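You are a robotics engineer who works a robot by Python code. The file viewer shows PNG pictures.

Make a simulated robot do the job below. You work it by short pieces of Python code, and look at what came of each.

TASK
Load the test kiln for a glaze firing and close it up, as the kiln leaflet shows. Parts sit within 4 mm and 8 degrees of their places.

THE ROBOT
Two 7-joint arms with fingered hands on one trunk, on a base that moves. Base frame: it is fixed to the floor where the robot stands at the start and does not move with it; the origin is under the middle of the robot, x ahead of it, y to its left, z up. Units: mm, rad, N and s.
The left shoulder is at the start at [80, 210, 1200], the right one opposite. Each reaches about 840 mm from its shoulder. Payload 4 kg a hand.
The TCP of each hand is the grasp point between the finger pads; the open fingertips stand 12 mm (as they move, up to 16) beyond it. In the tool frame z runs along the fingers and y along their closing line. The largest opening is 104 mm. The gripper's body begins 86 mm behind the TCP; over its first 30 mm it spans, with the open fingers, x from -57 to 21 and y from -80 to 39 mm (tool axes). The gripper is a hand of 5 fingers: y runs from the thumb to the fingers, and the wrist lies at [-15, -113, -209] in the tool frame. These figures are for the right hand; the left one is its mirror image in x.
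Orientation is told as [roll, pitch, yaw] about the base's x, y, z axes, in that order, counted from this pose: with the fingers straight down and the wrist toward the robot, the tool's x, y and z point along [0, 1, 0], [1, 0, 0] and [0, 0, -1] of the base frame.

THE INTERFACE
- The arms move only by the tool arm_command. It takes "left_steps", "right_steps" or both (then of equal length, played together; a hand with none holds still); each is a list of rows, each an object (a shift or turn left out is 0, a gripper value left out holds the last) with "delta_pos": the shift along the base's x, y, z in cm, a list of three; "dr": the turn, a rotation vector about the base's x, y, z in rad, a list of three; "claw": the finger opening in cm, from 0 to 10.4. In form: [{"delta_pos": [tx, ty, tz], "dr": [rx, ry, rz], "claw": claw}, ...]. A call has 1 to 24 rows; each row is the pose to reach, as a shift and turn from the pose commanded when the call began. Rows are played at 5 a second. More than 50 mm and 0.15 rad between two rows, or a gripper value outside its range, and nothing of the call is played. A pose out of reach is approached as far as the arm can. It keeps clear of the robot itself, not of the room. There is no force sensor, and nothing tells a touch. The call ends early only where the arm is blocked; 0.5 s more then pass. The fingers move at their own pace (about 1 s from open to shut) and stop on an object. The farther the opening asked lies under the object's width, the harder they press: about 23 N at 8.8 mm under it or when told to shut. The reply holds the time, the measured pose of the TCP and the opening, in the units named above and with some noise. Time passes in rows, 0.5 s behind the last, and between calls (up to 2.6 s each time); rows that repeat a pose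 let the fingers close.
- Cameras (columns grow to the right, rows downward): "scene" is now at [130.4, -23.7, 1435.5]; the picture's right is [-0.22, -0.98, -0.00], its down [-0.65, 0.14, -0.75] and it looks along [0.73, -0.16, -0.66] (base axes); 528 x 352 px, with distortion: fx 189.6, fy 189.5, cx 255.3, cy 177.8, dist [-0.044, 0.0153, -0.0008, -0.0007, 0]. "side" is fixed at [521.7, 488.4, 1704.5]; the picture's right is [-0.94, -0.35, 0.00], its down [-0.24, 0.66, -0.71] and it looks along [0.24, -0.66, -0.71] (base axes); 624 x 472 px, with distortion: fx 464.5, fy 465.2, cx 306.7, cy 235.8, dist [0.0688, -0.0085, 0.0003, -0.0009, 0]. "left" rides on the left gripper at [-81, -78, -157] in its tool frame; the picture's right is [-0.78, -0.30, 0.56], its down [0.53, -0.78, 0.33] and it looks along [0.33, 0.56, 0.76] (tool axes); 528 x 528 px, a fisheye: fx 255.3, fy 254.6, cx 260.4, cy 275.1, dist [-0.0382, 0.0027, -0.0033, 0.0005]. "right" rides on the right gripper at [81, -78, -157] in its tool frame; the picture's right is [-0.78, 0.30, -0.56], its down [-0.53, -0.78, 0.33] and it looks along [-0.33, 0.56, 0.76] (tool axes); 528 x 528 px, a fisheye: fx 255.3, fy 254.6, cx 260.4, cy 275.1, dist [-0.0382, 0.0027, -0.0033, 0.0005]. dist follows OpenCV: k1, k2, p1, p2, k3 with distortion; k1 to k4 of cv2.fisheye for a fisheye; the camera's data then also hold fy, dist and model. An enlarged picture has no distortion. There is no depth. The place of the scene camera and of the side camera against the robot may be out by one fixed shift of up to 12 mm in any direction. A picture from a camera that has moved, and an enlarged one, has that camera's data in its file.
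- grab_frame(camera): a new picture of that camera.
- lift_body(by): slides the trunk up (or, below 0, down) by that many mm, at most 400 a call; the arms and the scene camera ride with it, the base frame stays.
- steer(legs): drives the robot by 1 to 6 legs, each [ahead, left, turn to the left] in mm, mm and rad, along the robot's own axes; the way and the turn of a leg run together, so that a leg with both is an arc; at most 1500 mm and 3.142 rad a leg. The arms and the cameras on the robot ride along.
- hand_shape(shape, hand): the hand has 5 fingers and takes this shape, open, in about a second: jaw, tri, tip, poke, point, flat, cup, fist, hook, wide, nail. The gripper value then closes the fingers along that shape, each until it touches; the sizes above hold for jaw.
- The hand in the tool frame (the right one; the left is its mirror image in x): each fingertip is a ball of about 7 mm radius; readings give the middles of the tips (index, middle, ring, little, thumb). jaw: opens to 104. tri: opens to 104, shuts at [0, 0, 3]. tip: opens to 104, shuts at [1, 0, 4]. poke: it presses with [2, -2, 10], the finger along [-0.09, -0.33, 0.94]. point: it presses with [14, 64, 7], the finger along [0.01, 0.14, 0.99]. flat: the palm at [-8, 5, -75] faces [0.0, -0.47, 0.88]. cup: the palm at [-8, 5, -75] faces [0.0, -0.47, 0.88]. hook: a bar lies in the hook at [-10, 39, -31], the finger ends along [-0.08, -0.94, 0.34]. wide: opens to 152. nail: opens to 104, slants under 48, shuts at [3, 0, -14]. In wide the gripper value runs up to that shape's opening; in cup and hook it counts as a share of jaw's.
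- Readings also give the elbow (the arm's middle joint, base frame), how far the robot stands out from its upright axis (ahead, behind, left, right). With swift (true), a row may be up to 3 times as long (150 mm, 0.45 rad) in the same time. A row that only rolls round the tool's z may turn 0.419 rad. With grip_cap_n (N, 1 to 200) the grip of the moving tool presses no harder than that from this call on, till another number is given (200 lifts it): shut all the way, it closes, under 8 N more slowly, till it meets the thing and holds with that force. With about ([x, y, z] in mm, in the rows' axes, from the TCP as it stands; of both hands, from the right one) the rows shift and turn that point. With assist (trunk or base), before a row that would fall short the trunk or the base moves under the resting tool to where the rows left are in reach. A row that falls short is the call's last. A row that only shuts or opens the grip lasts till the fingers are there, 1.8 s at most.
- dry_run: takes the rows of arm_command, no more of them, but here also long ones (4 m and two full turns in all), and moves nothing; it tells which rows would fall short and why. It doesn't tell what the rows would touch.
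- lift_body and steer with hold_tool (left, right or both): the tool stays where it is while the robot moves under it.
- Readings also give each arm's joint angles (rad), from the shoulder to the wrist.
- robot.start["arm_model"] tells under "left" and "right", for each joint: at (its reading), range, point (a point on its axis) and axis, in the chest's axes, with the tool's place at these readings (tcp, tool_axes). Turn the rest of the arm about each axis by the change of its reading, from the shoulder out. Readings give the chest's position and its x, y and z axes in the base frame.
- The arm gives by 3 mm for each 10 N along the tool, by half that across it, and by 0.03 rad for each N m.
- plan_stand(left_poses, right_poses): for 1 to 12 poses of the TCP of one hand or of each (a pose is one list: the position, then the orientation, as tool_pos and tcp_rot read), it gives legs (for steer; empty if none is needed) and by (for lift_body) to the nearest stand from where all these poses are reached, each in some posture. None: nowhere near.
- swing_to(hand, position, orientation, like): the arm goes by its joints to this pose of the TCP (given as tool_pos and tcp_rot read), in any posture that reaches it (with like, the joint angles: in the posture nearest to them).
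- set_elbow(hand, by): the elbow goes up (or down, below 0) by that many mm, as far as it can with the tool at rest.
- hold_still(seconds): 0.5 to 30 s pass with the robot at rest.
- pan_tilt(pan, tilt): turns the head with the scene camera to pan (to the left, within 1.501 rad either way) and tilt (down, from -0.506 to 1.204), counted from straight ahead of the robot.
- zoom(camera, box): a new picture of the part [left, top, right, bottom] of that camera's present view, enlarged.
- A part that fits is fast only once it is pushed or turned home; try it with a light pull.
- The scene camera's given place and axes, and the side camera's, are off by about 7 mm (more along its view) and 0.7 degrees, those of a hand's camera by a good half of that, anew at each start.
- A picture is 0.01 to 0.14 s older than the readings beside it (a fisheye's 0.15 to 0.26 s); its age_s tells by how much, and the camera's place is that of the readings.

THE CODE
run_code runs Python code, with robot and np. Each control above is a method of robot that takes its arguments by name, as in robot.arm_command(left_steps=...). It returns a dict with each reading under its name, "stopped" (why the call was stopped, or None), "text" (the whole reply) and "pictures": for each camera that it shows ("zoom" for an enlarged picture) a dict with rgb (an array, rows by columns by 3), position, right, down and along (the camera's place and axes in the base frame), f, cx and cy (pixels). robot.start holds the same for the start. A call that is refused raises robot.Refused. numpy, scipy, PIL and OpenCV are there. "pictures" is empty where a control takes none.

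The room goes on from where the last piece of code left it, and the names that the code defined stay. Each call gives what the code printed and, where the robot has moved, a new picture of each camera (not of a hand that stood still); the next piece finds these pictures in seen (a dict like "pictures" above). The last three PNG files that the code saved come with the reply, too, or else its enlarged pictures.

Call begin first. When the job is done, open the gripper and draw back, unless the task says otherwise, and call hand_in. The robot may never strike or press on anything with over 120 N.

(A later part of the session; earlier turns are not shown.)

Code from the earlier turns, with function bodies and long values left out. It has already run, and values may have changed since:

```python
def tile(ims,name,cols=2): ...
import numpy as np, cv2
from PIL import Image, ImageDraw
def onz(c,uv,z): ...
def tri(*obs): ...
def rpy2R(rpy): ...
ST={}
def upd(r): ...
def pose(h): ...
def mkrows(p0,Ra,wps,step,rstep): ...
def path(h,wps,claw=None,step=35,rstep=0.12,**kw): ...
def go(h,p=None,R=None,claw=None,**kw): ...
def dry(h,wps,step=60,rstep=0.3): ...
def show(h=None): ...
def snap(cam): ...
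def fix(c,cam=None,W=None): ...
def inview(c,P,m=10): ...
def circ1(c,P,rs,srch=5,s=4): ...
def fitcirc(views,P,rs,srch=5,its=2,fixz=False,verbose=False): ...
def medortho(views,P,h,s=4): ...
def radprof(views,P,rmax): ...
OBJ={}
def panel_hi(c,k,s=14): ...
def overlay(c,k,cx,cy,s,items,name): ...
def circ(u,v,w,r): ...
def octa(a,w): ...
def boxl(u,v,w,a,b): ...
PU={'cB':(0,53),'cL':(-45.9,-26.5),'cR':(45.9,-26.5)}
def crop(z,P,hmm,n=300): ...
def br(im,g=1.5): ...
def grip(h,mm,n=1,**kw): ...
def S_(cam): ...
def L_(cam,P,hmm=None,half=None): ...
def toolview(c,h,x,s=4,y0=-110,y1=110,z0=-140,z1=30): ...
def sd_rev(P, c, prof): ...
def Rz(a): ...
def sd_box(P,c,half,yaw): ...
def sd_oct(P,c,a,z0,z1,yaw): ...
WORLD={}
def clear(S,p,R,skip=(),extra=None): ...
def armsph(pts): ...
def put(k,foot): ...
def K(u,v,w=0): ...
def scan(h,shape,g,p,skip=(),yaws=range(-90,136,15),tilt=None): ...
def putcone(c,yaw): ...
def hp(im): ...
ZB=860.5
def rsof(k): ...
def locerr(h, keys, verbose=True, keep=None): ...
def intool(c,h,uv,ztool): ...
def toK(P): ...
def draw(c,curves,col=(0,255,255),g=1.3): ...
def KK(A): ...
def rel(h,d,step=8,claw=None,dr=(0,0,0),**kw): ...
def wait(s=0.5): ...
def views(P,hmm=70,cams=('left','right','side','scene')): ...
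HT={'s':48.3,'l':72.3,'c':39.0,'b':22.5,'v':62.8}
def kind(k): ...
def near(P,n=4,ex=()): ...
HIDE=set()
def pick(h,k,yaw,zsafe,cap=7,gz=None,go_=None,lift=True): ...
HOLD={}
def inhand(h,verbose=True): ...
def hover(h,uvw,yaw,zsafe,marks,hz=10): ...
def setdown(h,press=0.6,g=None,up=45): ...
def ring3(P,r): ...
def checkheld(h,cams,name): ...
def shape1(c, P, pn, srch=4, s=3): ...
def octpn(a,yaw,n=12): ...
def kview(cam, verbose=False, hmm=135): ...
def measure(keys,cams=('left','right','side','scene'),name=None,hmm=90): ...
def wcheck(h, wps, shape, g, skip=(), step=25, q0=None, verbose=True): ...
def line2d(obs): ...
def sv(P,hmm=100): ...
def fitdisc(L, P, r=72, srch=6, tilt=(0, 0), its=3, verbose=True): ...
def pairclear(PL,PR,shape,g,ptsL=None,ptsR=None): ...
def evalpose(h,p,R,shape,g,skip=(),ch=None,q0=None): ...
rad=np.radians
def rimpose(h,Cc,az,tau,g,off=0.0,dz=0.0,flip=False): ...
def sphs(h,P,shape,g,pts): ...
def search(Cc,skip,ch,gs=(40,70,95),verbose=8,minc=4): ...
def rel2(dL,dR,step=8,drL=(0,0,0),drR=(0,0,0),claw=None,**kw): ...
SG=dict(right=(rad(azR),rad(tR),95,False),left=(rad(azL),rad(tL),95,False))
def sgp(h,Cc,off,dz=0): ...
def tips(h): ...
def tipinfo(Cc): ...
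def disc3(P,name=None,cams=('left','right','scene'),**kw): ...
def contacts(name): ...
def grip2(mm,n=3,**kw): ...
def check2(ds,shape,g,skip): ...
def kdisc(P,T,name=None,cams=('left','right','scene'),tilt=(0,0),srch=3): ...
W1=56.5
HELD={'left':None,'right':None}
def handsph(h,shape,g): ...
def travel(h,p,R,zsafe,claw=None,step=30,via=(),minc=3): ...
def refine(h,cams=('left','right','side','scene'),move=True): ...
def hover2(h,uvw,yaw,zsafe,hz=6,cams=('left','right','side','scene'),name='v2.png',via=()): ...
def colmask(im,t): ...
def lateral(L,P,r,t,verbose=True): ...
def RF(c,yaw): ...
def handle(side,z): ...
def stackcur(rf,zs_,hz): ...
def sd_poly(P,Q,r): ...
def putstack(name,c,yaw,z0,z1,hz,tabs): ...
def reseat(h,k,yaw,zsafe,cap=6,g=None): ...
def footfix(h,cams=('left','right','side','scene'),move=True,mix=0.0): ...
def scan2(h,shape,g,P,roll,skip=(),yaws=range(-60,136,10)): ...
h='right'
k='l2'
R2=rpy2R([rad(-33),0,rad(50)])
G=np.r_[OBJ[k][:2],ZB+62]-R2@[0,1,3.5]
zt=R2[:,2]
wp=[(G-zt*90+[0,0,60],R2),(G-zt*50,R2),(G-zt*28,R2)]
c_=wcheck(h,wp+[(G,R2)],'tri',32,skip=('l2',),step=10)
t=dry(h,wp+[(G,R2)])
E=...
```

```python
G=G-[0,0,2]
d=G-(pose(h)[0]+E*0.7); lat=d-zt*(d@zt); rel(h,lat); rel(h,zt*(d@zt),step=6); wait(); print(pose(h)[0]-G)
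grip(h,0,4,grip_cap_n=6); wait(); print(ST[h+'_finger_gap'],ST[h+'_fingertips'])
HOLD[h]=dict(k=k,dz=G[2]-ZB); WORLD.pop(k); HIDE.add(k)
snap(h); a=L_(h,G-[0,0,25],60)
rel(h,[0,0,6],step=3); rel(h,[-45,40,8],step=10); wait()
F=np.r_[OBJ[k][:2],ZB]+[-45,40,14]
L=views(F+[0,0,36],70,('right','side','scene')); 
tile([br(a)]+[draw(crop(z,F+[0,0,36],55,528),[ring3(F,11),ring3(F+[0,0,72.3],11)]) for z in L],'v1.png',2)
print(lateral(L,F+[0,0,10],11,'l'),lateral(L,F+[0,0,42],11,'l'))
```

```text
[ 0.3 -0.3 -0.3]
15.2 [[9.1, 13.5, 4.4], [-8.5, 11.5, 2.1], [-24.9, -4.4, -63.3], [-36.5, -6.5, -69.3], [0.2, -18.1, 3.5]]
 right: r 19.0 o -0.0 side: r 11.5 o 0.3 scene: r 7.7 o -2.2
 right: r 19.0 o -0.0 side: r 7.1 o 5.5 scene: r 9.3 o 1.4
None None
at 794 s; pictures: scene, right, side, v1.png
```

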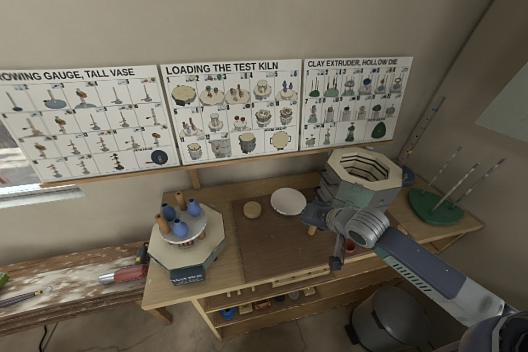

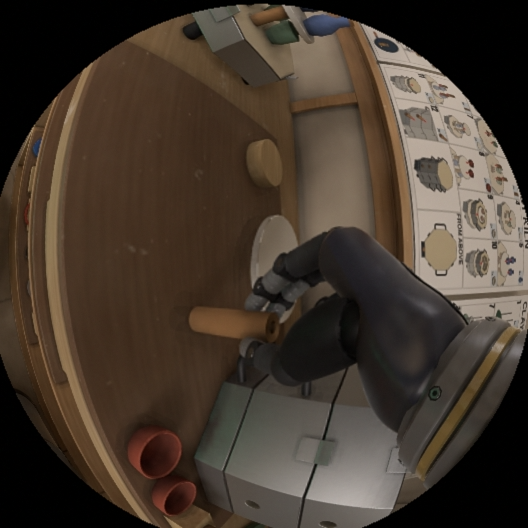

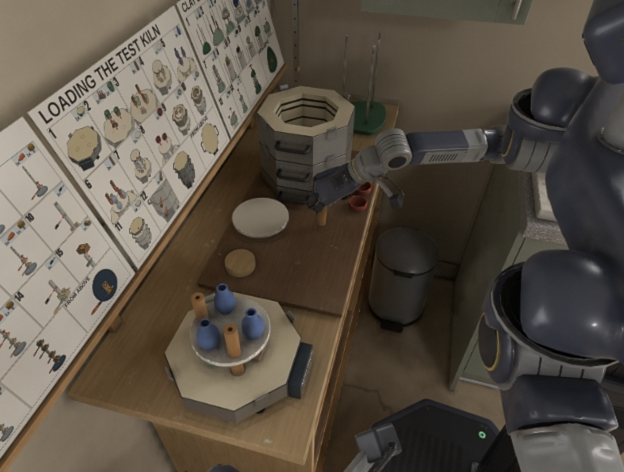

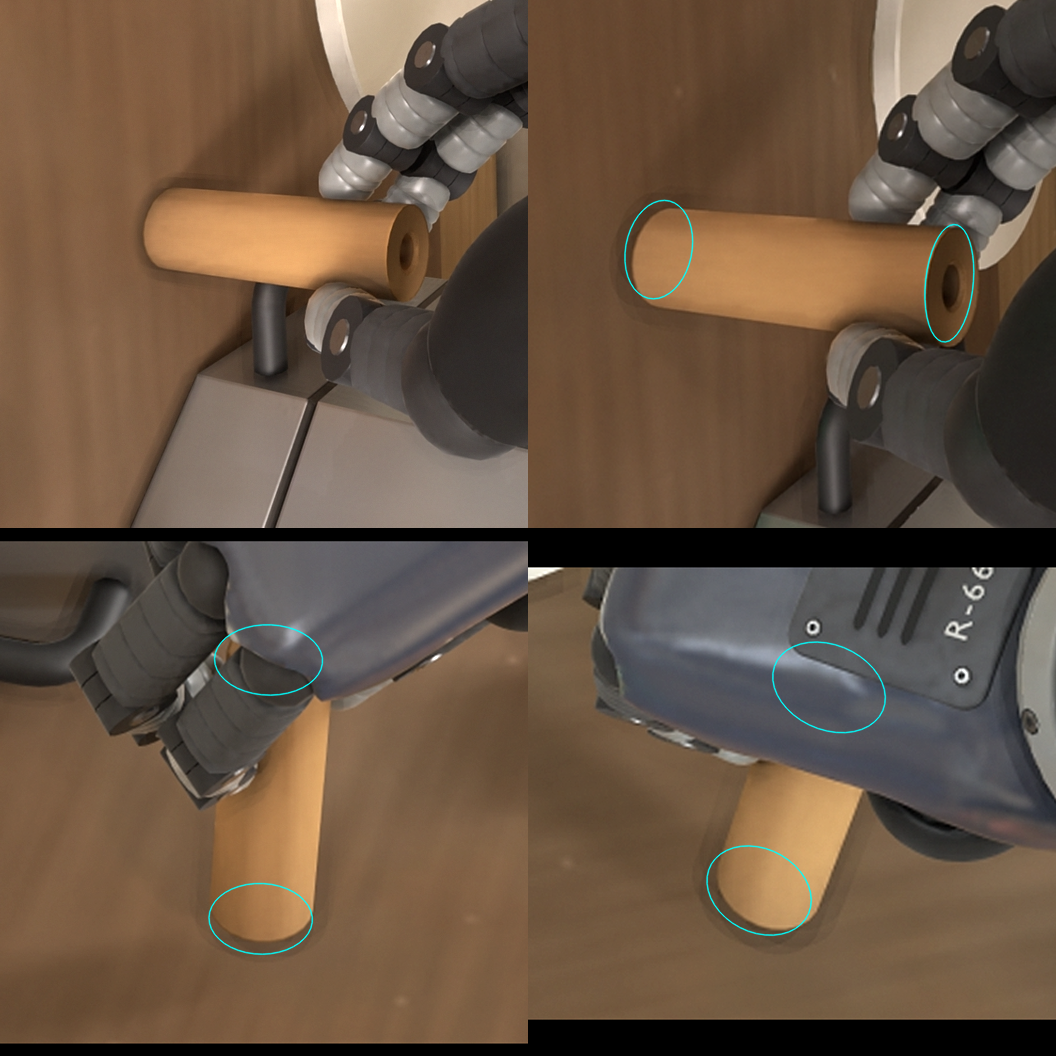

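```python
H=HOLD[h]; F=K(*PU['cR'],W1); H['F']=F; H['R']=R2; off=G-np.r_[OBJ[k][:2],ZB]; off[:2]+=np.array([0.5,1.0])
travel(h,F+off+[0,0,24],R2,1135,step=25,via=[([740,-200,1135],R2)]); rel(h,[0,0,-17],step=5); wait()
H['down']=pose(h)[0][2]-H['dz']-F[2]
d=refine(h)
if 1.3<d<9: refine(h)
footfix(h,mix=0.15); checkheld(h,['left','right','side','scene'],'v2.png')
```

```text
clearance (23.8, 'v2', [790.0, 26.0, 1063.0]) joint margin 0.36 q [-0.05, 1.56, -1.55, 1.57, 0.73, -1.44, 0.61] elbow [ 677. -294. 1243.]
 left shift [-0.1 -0.4] top [-2.6  0.1] 2.27; right shift [0.5 0.1] top [-0.6  0.5] 2.16; side shift [-0.1 -0.4] top [2.1 4.3] 1.31; scene shift [-0.2 -0.2] top [-4. -5.] 1.24;
 top off [-3.6  1.3  1.2] res [0.2 0.2]
 left shift [-0.1 -0.4] top [-0.3 -1.2] 2.28; right shift [0.2 0.2] top [-1.9 -0.2] 2.12; side shift [-0.1 -0.5] top [4.7 1.9] 1.24; scene shift [-0.3 -0.3] top [2.7 4.7] 1.27;
 top off [-0.8 -0.6 -0.1] res [0.4 0.4]
 left: r 11.1 o 7.8 right: r 10.5 o 2.4 side: r 10.6 o -0.6 scene:hidden
top [ 0.3 -0.4] low part [-1.5 -3.2] tilt deg 3.3
at 815 s; pictures: scene, right, side, v2.png
```

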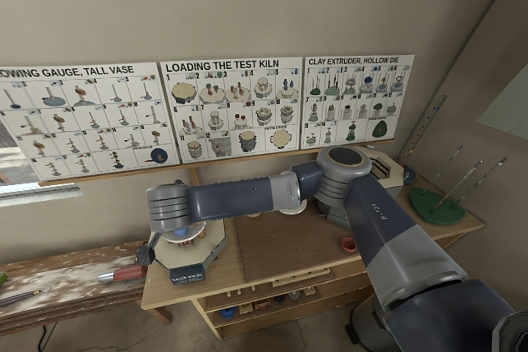

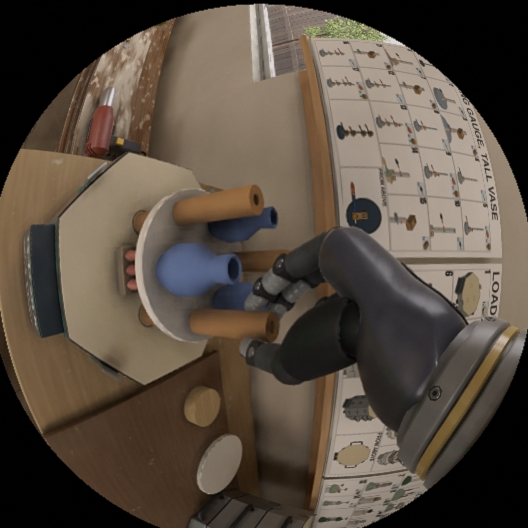

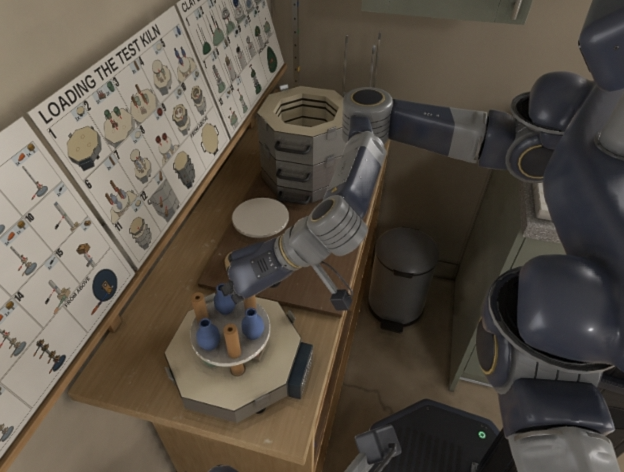

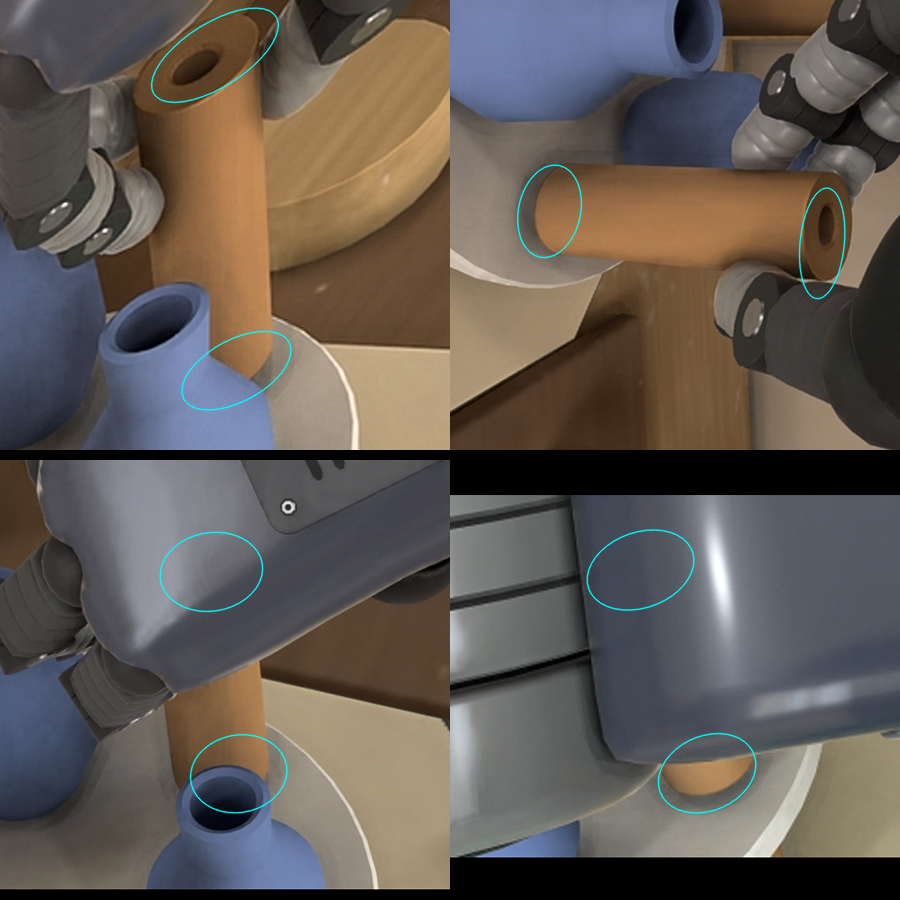

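```python
def footlook(h,cams,ws,name='v2.png'):
    H=HOLD[h]; t=kind(H['k']); F=H['F']+[0,0,H['down']]; L=[]
    for cam in cams:
        z=kview(cam); zz=L_(cam,F+[0,0,HT[t]/2],70)
        if np.abs(z['E']).max()<3: zz['position']=zz['position']+z['E']
        L.append(zz)
    o=[lateral(L,F+[0,0,w],11,t) for w in ws]; print(o)
    tile([draw(crop(z,F+[0,0,HT[t]/2],50,450),[ring3(F,11),ring3(F+[0,0,HT[t]],11)]) for z in L],name,2)
    return o
o=footlook(h,['right','side'],[12,20])
rel(h,[-3.6,-1.2,0]); wait()
o=footlook(h,['left','right','side','scene'],[14])
```

```text
right: r 10.6 o 0.7 side: r 10.6 o -2.0
 right: r 10.6 o 0.1 side: r 10.6 o -2.1
[array([ 3.1, -1.4]), array([ 2.8, -0.7])]
 left: r 11.1 o 7.9 right: r 10.7 o 1.5 side: r 10.7 o 1.3 scene:hidden
[array([-3.9, -1.6])]
at 820 s; pictures: scene, right, side, v2.png
```

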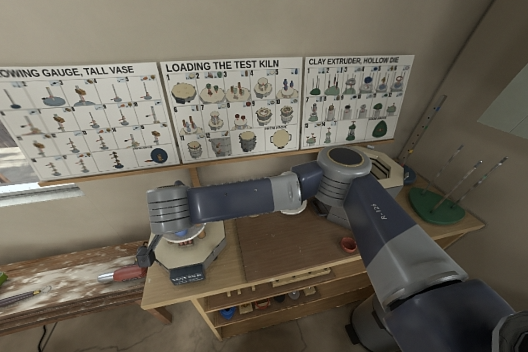

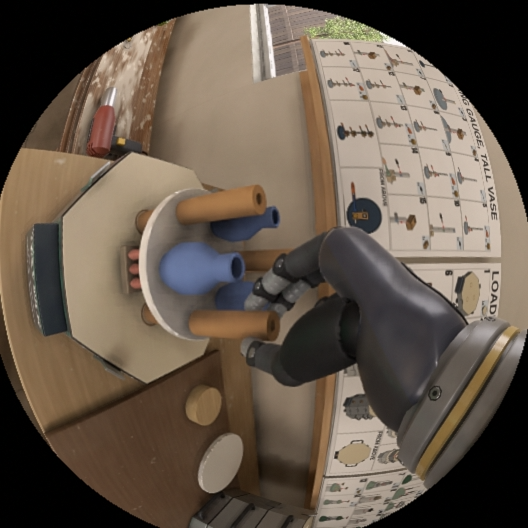

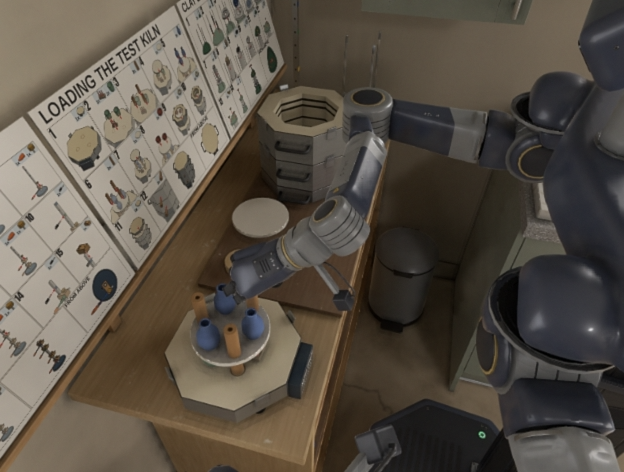

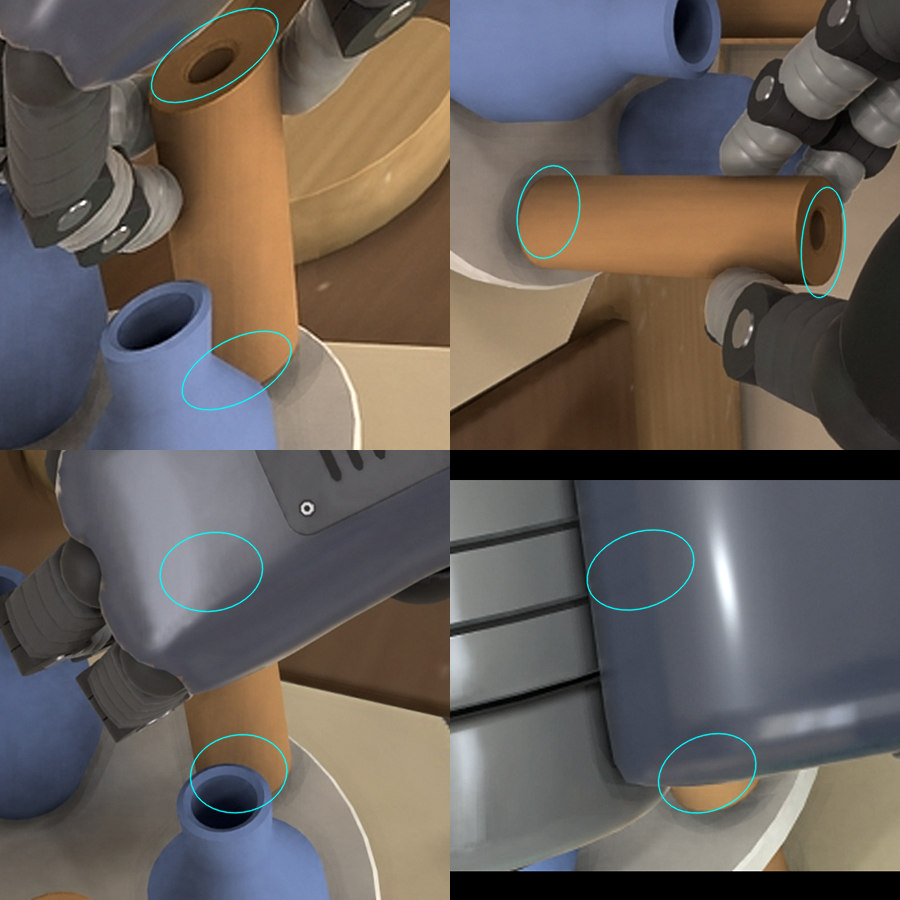

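```python
rel(h,[0.3,1.8,0]); wait()
a=setdown(h,press=0.3,g=31,up=60); go('right',[740,-140,1130],rpy2R([0,0,0.6])); wait()
L=measure(['l1','l2','l3','v1','v2','v3'],name='v3.png',hmm=100)
```

```text
down [ 0.6  4.2 -0.4]
l1 error (u,v) [-0.4 -0.7] res [0.3 0.6 0.2 0.3]
l2 error (u,v) [-0.9 -1.1] res [0.3 0.2 0.3 0.2]
l3 error (u,v) [-0.4 -0.8] res [0.2 0.4 0.1 0.2]
v1 error (u,v) [-0.9 -0.7] res [0.3 0.4 0.2 0.2]
v2 error (u,v) [0.5 0.2] res [0.3 0.2 0.2 0.2]
v3 error (u,v) [-1.3  1.3] res [0.4 0.2 0.2 0.2]
at 834 s; pictures: scene, right, side, v3.png
```

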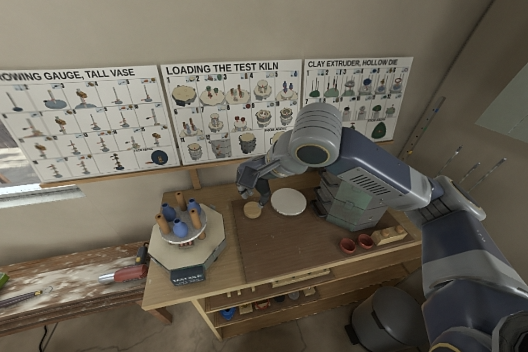

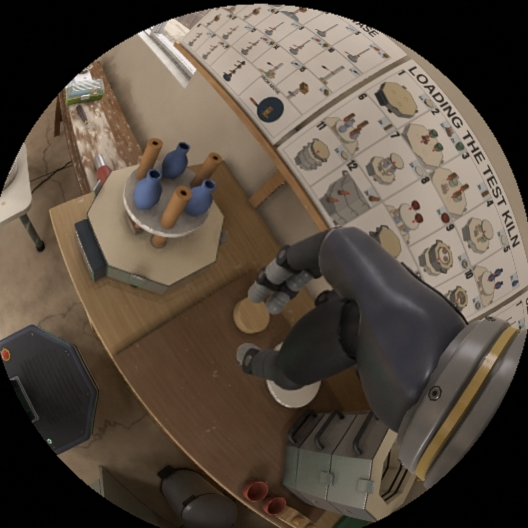

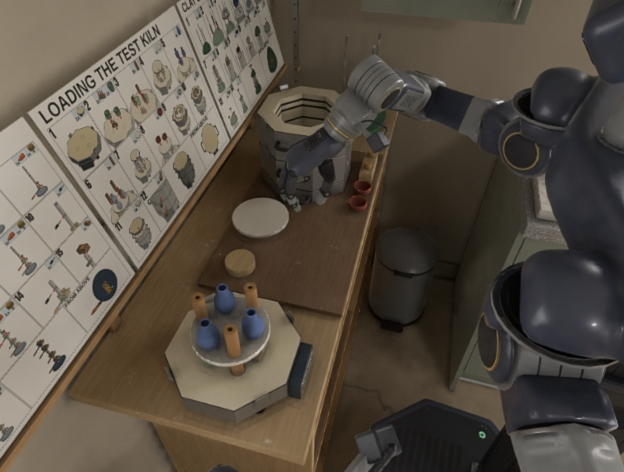

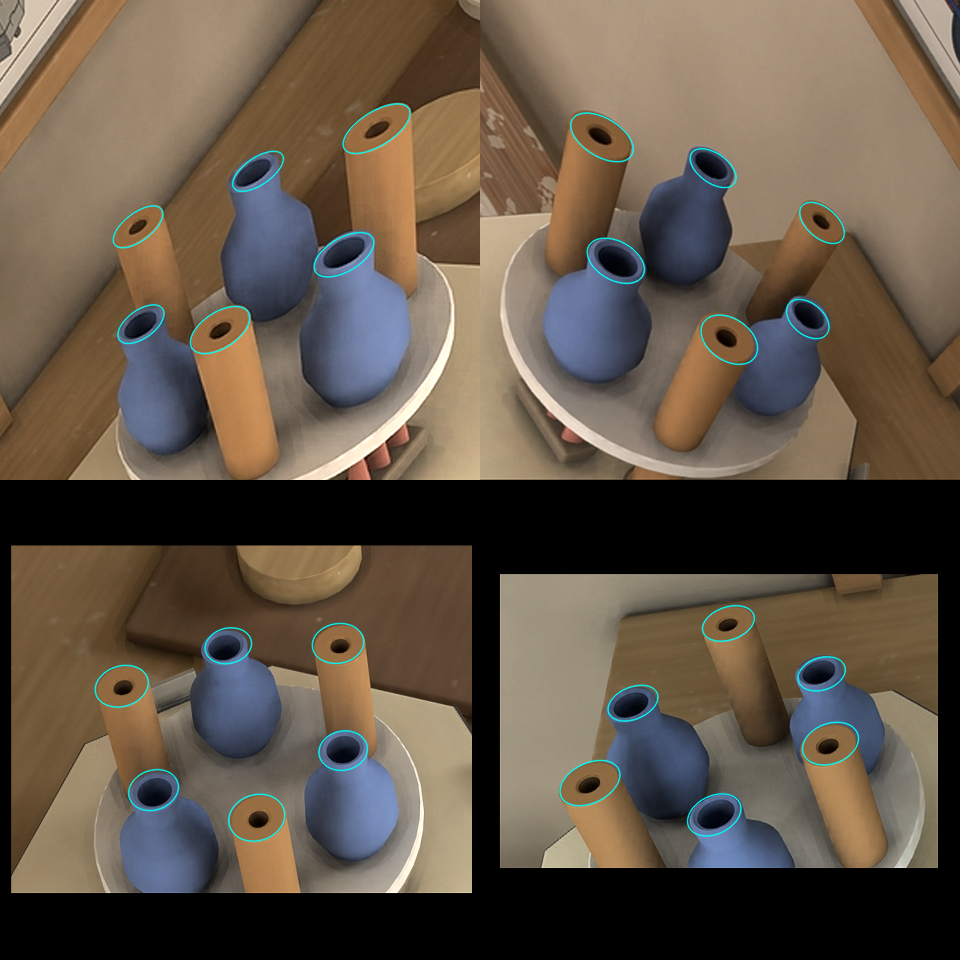

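```python
import inspect
print(list(WORLD.keys()))
for k in ['ledge','sh2','puck1','puck2','b1','b2','p1','p2']:
    if k in WORLD: print(k,WORLD[k][0].__name__,WORLD[k][1:])
print(OBJ)
print({k:ST[k] for k in ST if k not in('pictures','text')})
print(SG)
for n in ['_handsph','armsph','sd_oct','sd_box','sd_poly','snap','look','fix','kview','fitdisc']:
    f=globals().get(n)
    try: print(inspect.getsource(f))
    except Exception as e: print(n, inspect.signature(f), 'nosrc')
a=S_('scene'); b=S_('side')
tile([br(a),br(b)],'v1.png',2)
```

```text
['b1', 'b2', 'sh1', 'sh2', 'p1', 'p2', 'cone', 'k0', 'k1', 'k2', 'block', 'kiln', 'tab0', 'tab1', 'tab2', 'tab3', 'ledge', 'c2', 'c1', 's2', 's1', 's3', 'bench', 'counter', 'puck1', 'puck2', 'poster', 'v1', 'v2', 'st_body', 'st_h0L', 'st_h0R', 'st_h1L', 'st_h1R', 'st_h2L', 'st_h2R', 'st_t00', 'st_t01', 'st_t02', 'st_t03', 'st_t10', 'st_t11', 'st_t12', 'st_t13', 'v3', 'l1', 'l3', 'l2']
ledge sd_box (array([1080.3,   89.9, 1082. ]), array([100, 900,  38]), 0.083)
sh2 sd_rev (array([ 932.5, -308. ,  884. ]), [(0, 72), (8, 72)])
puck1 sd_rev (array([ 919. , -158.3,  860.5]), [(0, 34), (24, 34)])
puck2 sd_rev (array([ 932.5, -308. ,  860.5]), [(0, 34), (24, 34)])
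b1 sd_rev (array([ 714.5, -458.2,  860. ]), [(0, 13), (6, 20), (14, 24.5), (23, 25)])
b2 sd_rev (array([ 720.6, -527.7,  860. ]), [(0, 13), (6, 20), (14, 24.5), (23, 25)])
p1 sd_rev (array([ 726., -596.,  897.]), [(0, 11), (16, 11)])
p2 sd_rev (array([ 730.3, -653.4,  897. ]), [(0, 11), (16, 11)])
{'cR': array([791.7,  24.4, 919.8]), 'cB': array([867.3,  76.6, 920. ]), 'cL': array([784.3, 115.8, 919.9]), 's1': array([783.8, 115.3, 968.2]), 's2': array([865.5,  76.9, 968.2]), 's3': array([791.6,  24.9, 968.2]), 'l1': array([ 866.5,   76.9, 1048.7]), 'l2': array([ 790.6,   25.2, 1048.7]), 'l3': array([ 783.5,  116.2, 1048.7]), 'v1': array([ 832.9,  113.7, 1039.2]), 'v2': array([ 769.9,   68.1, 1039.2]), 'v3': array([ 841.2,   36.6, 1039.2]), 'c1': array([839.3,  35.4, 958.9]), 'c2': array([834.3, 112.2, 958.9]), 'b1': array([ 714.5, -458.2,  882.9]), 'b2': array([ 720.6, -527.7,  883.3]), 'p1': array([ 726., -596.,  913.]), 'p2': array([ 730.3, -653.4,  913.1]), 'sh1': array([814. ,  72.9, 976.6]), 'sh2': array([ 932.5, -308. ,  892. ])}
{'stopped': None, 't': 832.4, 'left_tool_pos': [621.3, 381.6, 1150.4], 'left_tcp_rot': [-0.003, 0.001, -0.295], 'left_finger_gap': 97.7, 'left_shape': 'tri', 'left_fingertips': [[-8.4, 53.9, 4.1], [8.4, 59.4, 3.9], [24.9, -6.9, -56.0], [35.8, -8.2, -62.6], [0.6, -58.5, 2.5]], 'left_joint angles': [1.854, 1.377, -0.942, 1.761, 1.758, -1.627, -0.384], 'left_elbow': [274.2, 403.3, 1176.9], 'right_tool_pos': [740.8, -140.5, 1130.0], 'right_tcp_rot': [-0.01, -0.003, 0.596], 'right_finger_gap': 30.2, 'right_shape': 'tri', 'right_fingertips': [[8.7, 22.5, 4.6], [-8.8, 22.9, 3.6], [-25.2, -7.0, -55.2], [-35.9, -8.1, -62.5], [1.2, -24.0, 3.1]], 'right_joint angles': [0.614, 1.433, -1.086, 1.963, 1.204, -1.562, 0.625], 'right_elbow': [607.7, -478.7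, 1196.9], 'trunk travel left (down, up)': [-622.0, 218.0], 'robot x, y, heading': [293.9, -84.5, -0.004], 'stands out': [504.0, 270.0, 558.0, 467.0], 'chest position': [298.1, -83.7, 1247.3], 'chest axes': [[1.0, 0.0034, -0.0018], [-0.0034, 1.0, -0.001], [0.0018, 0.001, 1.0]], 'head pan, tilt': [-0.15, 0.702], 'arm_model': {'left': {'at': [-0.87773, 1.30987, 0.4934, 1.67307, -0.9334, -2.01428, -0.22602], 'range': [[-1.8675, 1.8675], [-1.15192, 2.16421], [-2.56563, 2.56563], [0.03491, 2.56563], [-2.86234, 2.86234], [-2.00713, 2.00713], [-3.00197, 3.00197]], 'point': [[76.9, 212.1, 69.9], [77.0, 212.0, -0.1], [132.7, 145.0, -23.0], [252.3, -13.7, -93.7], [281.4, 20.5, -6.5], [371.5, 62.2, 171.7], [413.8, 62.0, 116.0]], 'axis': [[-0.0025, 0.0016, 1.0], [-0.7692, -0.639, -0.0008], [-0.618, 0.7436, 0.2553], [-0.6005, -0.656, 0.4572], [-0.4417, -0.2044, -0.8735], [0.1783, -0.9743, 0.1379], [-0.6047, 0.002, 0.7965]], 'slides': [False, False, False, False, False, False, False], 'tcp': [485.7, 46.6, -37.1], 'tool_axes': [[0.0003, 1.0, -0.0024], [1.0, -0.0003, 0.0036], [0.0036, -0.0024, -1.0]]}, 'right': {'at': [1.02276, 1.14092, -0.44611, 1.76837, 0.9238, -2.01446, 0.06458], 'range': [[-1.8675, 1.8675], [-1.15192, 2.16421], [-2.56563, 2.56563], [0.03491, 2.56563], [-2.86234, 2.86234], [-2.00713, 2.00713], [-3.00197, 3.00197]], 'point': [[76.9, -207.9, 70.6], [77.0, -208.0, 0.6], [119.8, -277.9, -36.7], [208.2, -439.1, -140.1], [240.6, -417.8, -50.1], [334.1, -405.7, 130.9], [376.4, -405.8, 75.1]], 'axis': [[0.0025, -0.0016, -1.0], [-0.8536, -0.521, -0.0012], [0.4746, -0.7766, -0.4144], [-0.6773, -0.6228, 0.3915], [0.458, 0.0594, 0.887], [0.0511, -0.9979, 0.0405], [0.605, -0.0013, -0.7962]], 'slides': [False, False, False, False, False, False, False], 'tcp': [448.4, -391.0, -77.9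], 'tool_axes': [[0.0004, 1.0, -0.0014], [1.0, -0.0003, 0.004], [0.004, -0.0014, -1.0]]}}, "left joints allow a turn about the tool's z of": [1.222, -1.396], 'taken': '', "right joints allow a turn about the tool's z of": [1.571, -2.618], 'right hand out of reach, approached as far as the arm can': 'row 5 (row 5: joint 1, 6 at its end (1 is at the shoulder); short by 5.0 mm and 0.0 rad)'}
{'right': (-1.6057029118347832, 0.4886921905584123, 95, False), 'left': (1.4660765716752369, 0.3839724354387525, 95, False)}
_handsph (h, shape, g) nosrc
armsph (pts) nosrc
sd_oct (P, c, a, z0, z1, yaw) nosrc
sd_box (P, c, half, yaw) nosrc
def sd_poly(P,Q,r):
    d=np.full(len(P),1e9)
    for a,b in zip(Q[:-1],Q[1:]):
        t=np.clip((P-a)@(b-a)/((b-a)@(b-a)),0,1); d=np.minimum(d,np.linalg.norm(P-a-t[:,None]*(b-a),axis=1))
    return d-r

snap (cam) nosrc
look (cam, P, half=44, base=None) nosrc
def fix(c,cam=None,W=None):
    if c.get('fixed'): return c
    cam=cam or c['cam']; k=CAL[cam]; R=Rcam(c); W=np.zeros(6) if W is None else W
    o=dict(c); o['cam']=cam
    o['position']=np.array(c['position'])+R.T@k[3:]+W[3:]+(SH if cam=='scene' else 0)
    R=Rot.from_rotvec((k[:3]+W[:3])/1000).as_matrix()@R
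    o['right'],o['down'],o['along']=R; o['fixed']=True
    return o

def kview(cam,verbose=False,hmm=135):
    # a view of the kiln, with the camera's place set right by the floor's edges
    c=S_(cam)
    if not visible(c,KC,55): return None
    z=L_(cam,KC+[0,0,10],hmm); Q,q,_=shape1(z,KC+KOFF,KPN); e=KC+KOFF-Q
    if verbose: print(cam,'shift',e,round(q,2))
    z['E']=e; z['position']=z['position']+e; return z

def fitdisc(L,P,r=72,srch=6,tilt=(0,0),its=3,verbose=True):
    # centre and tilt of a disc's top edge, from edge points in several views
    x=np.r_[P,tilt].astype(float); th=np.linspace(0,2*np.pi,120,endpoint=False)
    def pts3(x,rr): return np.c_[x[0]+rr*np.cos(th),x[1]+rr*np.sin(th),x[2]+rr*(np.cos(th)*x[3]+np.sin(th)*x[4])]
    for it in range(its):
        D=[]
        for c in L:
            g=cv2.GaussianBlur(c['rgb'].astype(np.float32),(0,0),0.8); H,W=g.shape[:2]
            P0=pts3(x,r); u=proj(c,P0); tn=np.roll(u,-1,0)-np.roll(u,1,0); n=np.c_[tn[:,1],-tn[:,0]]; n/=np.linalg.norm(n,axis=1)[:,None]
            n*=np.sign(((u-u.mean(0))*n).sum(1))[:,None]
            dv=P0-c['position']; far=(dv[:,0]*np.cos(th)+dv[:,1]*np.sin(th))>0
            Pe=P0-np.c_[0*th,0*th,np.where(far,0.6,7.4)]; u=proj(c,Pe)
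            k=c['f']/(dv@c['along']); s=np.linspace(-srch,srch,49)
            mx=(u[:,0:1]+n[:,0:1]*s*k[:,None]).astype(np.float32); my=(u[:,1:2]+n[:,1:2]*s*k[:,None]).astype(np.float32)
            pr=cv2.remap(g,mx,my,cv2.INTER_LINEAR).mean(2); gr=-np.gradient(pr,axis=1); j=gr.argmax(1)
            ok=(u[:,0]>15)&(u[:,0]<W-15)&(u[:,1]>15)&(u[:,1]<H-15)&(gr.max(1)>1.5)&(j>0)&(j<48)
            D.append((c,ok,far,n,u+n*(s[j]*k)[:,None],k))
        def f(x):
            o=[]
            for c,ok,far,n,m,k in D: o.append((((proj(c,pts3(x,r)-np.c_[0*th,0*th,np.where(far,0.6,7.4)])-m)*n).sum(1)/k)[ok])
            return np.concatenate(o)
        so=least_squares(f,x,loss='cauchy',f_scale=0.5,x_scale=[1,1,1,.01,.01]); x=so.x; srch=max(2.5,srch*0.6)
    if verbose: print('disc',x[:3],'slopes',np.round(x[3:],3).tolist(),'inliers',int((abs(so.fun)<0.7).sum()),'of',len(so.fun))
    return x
at 836 s; pictures: v1.png
```

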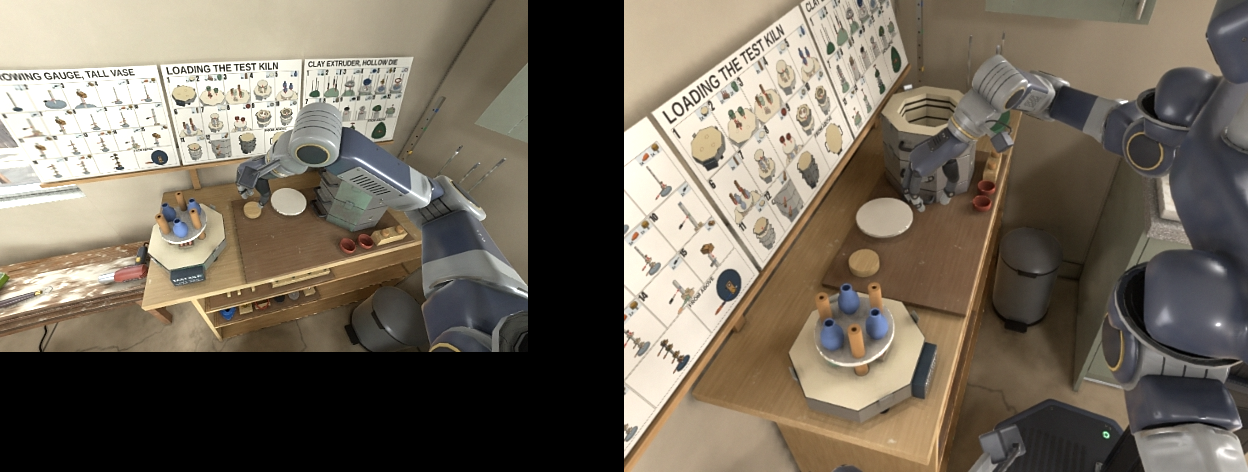

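```python
import time
HELD={'left':None,'right':None} if 'HELD' not in globals() else HELD
print(HELD)
def geo(Cc,skip=('sh2',),gs=(55,75,95)):
    cand={}
    for h,azs in(('right',range(-185,-99,5)),('left',range(0,86,5))):
        L=[]
        for g in gs:
            S=handsph(h,'tip',min(104,g+9)); S2=handsph(h,'tip',g)
            for az in azs:
                for tau in(-10,0,8,16,24,32,40):
                    P=rimpose(h,Cc,rad(az),rad(tau),g,-1,-2)
                    c=min(clear(S,P[0]+[0,0,dz],P[1],skip) for dz in(0,20))
                    if c[0]<3: continue
                    Sw=S2[:,:3]@P[1].T+P[0]
                    L.append((c,az,tau,g,np.c_[Sw,S2[:,3]]))
        cand[h]=L
    out=[]
    for a in cand['right']:
        for b in cand['left']:
            if abs(b[1]-a[1]-180)>10 or a[3]!=b[3]: continue
            A,B=a[4],b[4]; A=A[A[:,2]>Cc[2]+60]; B=B[B[:,2]>Cc[2]+60]
            d=(np.linalg.norm(A[:,None,:3]-B[None,:,:3],axis=2)-A[:,None,3]-B[None,:,3]).min()
            out.append((round(min(a[0][0],b[0][0],d),1),a[:4],b[:4],round(d)))
    out.sort(key=lambda o:-o[0]); return out
t0=time.time()
for sh in [(0,0),(-8,20),(-16,16)]:
    Cc=np.array([932.5+sh[0],-308+sh[1],888.]); o=geo(Cc); print(sh,time.time()-t0)
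    for x in o[:6]: print('  ',x)
    for x in [x for x in o if x[1][3]==95][:4]: print('  95',x)
```

```text
{'left': None, 'right': None}
(0, 0) 9.062449932098389
   (-3.7, ((9.2, 'st_h1L'), -160, 40, 55), ((3.9, 'ledge'), 30, -10, 55), -4)
   (-8.1, ((5.9, 'st_h1L'), -160, 40, 75), ((3.8, 'ledge'), 25, -10, 75), -8)
   (-12.9, ((12.3, 'st_h1L'), -165, 40, 75), ((3.8, 'ledge'), 25, -10, 75), -13)
   (-12.9, ((5.9, 'st_h1L'), -160, 40, 75), ((7.7, 'ledge'), 30, -10, 75), -13)
   (-15.4, ((3.3, 'st_h0L'), -160, 40, 95), ((6.3, 'ledge'), 20, -10, 95), -15)
   (-16.8, ((3.7, 'st_h1L'), -155, 32, 55), ((3.9, 'ledge'), 30, -10, 55), -17)
  95 (-15.4, ((3.3, 'st_h0L'), -160, 40, 95), ((6.3, 'ledge'), 20, -10, 95), -15)
  95 (-20.6, ((6.3, 'st_h0L'), -165, 40, 95), ((6.3, 'ledge'), 20, -10, 95), -21)
  95 (-20.6, ((3.3, 'st_h0L'), -160, 40, 95), ((9.8, 'ledge'), 25, -10, 95), -21)
  95 (-21.4, ((10.6, 'st_h0L'), -170, 24, 95), ((6.3, 'ledge'), 20, -10, 95), -21)
(-8, 20) 19.104020833969116
   (9.8, ((9.8, 'st_h1L'), -145, 40, 55), ((12.6, 'ledge'), 45, 0, 55), 16)
   (9.4, ((9.4, 'st_h1L'), -145, 40, 75), ((11.3, 'ledge'), 40, 0, 75), 12)
   (9.4, ((9.4, 'st_h1L'), -145, 40, 75), ((9.9, 'puck1'), 45, 8, 75), 28)
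   (9.0, ((9.4, 'st_h1L'), -145, 40, 75), ((9.0, 'ledge'), 25, -10, 75), 13)
   (8.6, ((8.9, 'st_h1L'), -145, 32, 55), ((8.6, 'ledge'), 45, 8, 55), 13)
   (8.6, ((9.8, 'st_h1L'), -145, 40, 55), ((8.6, 'ledge'), 45, 8, 55), 40)
  95 (7.3, ((13.0, 'st_h1L'), -150, 40, 95), ((7.3, 'puck1'), 40, 8, 95), 12)
  95 (7.3, ((8.8, 'st_h1L'), -145, 40, 95), ((7.3, 'puck1'), 40, 8, 95), 20)
  95 (6.2, ((8.8, 'st_h1L'), -145, 40, 95), ((6.2, 'ledge'), 30, 0, 95), 11)
  95 (6.2, ((8.8, 'st_h1L'), -145, 40, 95), ((6.2, 'puck1'), 45, 8, 95), 12)
(-16, 16) 28.979893445968628
   (12.8, ((12.8, 'st_h1L'), -150, 40, 55), ((13.3, 'ledge'), 40, 0, 55), 16)
   (11.0, ((11.0, 'st_h1L'), -150, 40, 75), ((12.0, 'ledge'), 20, -10, 75), 13)
   (11.0, ((11.0, 'st_h1L'), -150, 40, 75), ((12.3, 'ledge'), 35, 0, 75), 12)
   (11.0, ((11.0, 'st_h1L'), -150, 40, 75), ((11.3, 'ledge'), 40, 8, 75), 28)
   (10.7, ((12.8, 'st_h1L'), -150, 40, 55), ((10.7, 'ledge'), 25, -10, 55), 16)
   (9.8, ((9.8, 'st_h1L'), -145, 32, 55), ((14.2, 'ledge'), 45, 8, 55), 13)
  95 (9.8, ((9.8, 'st_h1L'), -150, 40, 95), ((10.2, 'puck1'), 40, 8, 95), 12)
  95 (9.6, ((13.5, 'st_h0L'), -155, 40, 95), ((9.6, 'ledge'), 35, 8, 95), 12)
  95 (9.6, ((9.8, 'st_h1L'), -150, 40, 95), ((9.6, 'ledge'), 35, 8, 95), 20)
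  95 (8.1, ((9.8, 'st_h1L'), -150, 40, 95), ((8.1, 'ledge'), 25, 0, 95), 11)
at 836 s; pictures: none, as the robot has not moved
```

```python
print({k:v for k,v in robot.start.items() if k in('stands out','chest position','robot x, y, heading')})
print(WORLD['counter'][1:],WORLD['bench'][1:],WORLD['poster'][1:])
print(robot.start['text'][:1500])
c=S_('side')
z=robot.zoom(camera='side',box=[300,200,624,472])['pictures']['zoom']
Image.fromarray(br(z,1.8)).save('v1.png')
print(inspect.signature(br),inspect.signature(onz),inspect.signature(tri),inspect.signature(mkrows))
```

```text
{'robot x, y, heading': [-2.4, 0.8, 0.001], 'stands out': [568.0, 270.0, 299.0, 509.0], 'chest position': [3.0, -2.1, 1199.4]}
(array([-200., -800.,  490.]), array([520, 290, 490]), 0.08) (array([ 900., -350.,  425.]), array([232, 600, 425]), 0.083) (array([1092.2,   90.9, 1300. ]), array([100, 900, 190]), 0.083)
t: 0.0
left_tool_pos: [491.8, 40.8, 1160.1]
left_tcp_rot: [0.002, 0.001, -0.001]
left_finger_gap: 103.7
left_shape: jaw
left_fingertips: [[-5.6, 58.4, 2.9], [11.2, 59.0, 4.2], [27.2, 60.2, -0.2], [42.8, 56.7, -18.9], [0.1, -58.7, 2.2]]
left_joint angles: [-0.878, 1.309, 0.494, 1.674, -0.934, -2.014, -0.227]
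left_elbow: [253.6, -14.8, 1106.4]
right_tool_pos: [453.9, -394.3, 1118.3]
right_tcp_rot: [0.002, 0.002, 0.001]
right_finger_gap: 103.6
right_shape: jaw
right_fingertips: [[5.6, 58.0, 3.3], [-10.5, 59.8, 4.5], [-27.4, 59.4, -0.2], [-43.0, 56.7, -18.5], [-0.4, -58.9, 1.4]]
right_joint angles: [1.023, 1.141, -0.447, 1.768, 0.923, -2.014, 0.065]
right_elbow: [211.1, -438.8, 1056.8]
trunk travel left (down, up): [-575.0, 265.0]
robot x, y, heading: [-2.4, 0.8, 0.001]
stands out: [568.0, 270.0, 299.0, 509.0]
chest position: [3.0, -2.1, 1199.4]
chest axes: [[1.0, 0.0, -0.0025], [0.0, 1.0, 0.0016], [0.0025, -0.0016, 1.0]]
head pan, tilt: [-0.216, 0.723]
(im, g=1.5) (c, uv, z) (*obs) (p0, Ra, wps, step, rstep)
at 838 s; pictures: v1.png
```

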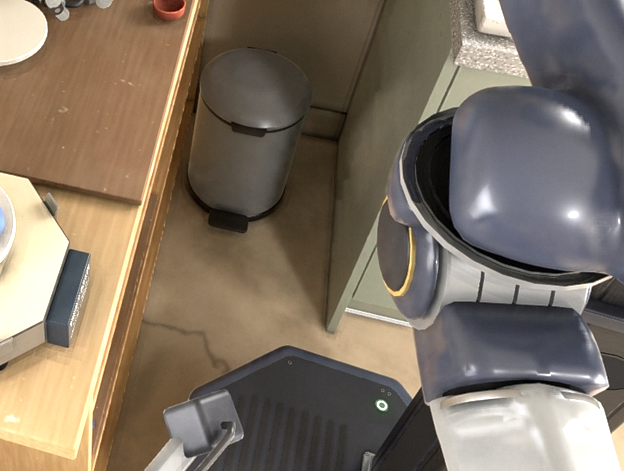

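```python
z['cam']='side'; zf=fix(z)
for zz in(150,200,250,300,350):
    print(zz,[onz(zf,uv,zz)[:2].round().tolist() for uv in [(287,346),(395,379),(193,389),(412,398)]])
print('counter foot',onz(zf,(330,333),0),onz(zf,(338,140),0),onz(zf,(410,325),100),'bin',onz(zf,(228,230),20),onz(zf,(288,180),0),onz(zf,(188,180),0))
print('bench edge',[onz(zf,uv,850).round() for uv in[(80,455),(138,240),(196,30)]], 'low shelf',[onz(zf,uv,h).round() for uv in[(115,470),(140,320)] for h in(100,250,400)])
r=upd(robot.pan_tilt(pan=-0.5,tilt=1.2)); c=S_('scene')
z2=robot.zoom(camera='scene',box=[60,40,500,352])['pictures']['zoom']; Image.fromarray(br(z2,1.8)).save('v1.png')
```

```text
150 [[390.0, -375.0], [182.0, -379.0], [543.0, -226.0], [149.0, -352.0]]
200 [[394.0, -347.0], [193.0, -351.0], [543.0, -203.0], [161.0, -325.0]]
250 [[398.0, -319.0], [204.0, -323.0], [542.0, -180.0], [172.0, -298.0]]
300 [[402.0, -291.0], [215.0, -295.0], [541.0, -157.0], [184.0, -271.0]]
350 [[406.0, -263.0], [225.0, -267.0], [540.0, -134.0], [196.0, -244.0]]
counter foot [ 293.4 -520.9    0. ] [  350.1 -1090.     -0. ] [ 151.7 -537.4  100. ] bin [ 564.  -693.3   20. ] [ 453.3 -909.8    0. ] [ 695.  -821.2    0. ]
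bench edge [array([619., 198., 850.]), array([639., -59., 850.]), array([ 666., -448.,  850.])] low shelf [array([641., -52., 100.]), array([630.,  -2., 250.]), array([618.,  49., 400.]), array([ 686., -354.,  100.]), array([ 670., -275.,  250.]), array([ 654., -196.,  400.])]
at 841 s; pictures: scene, side, v1.png
```

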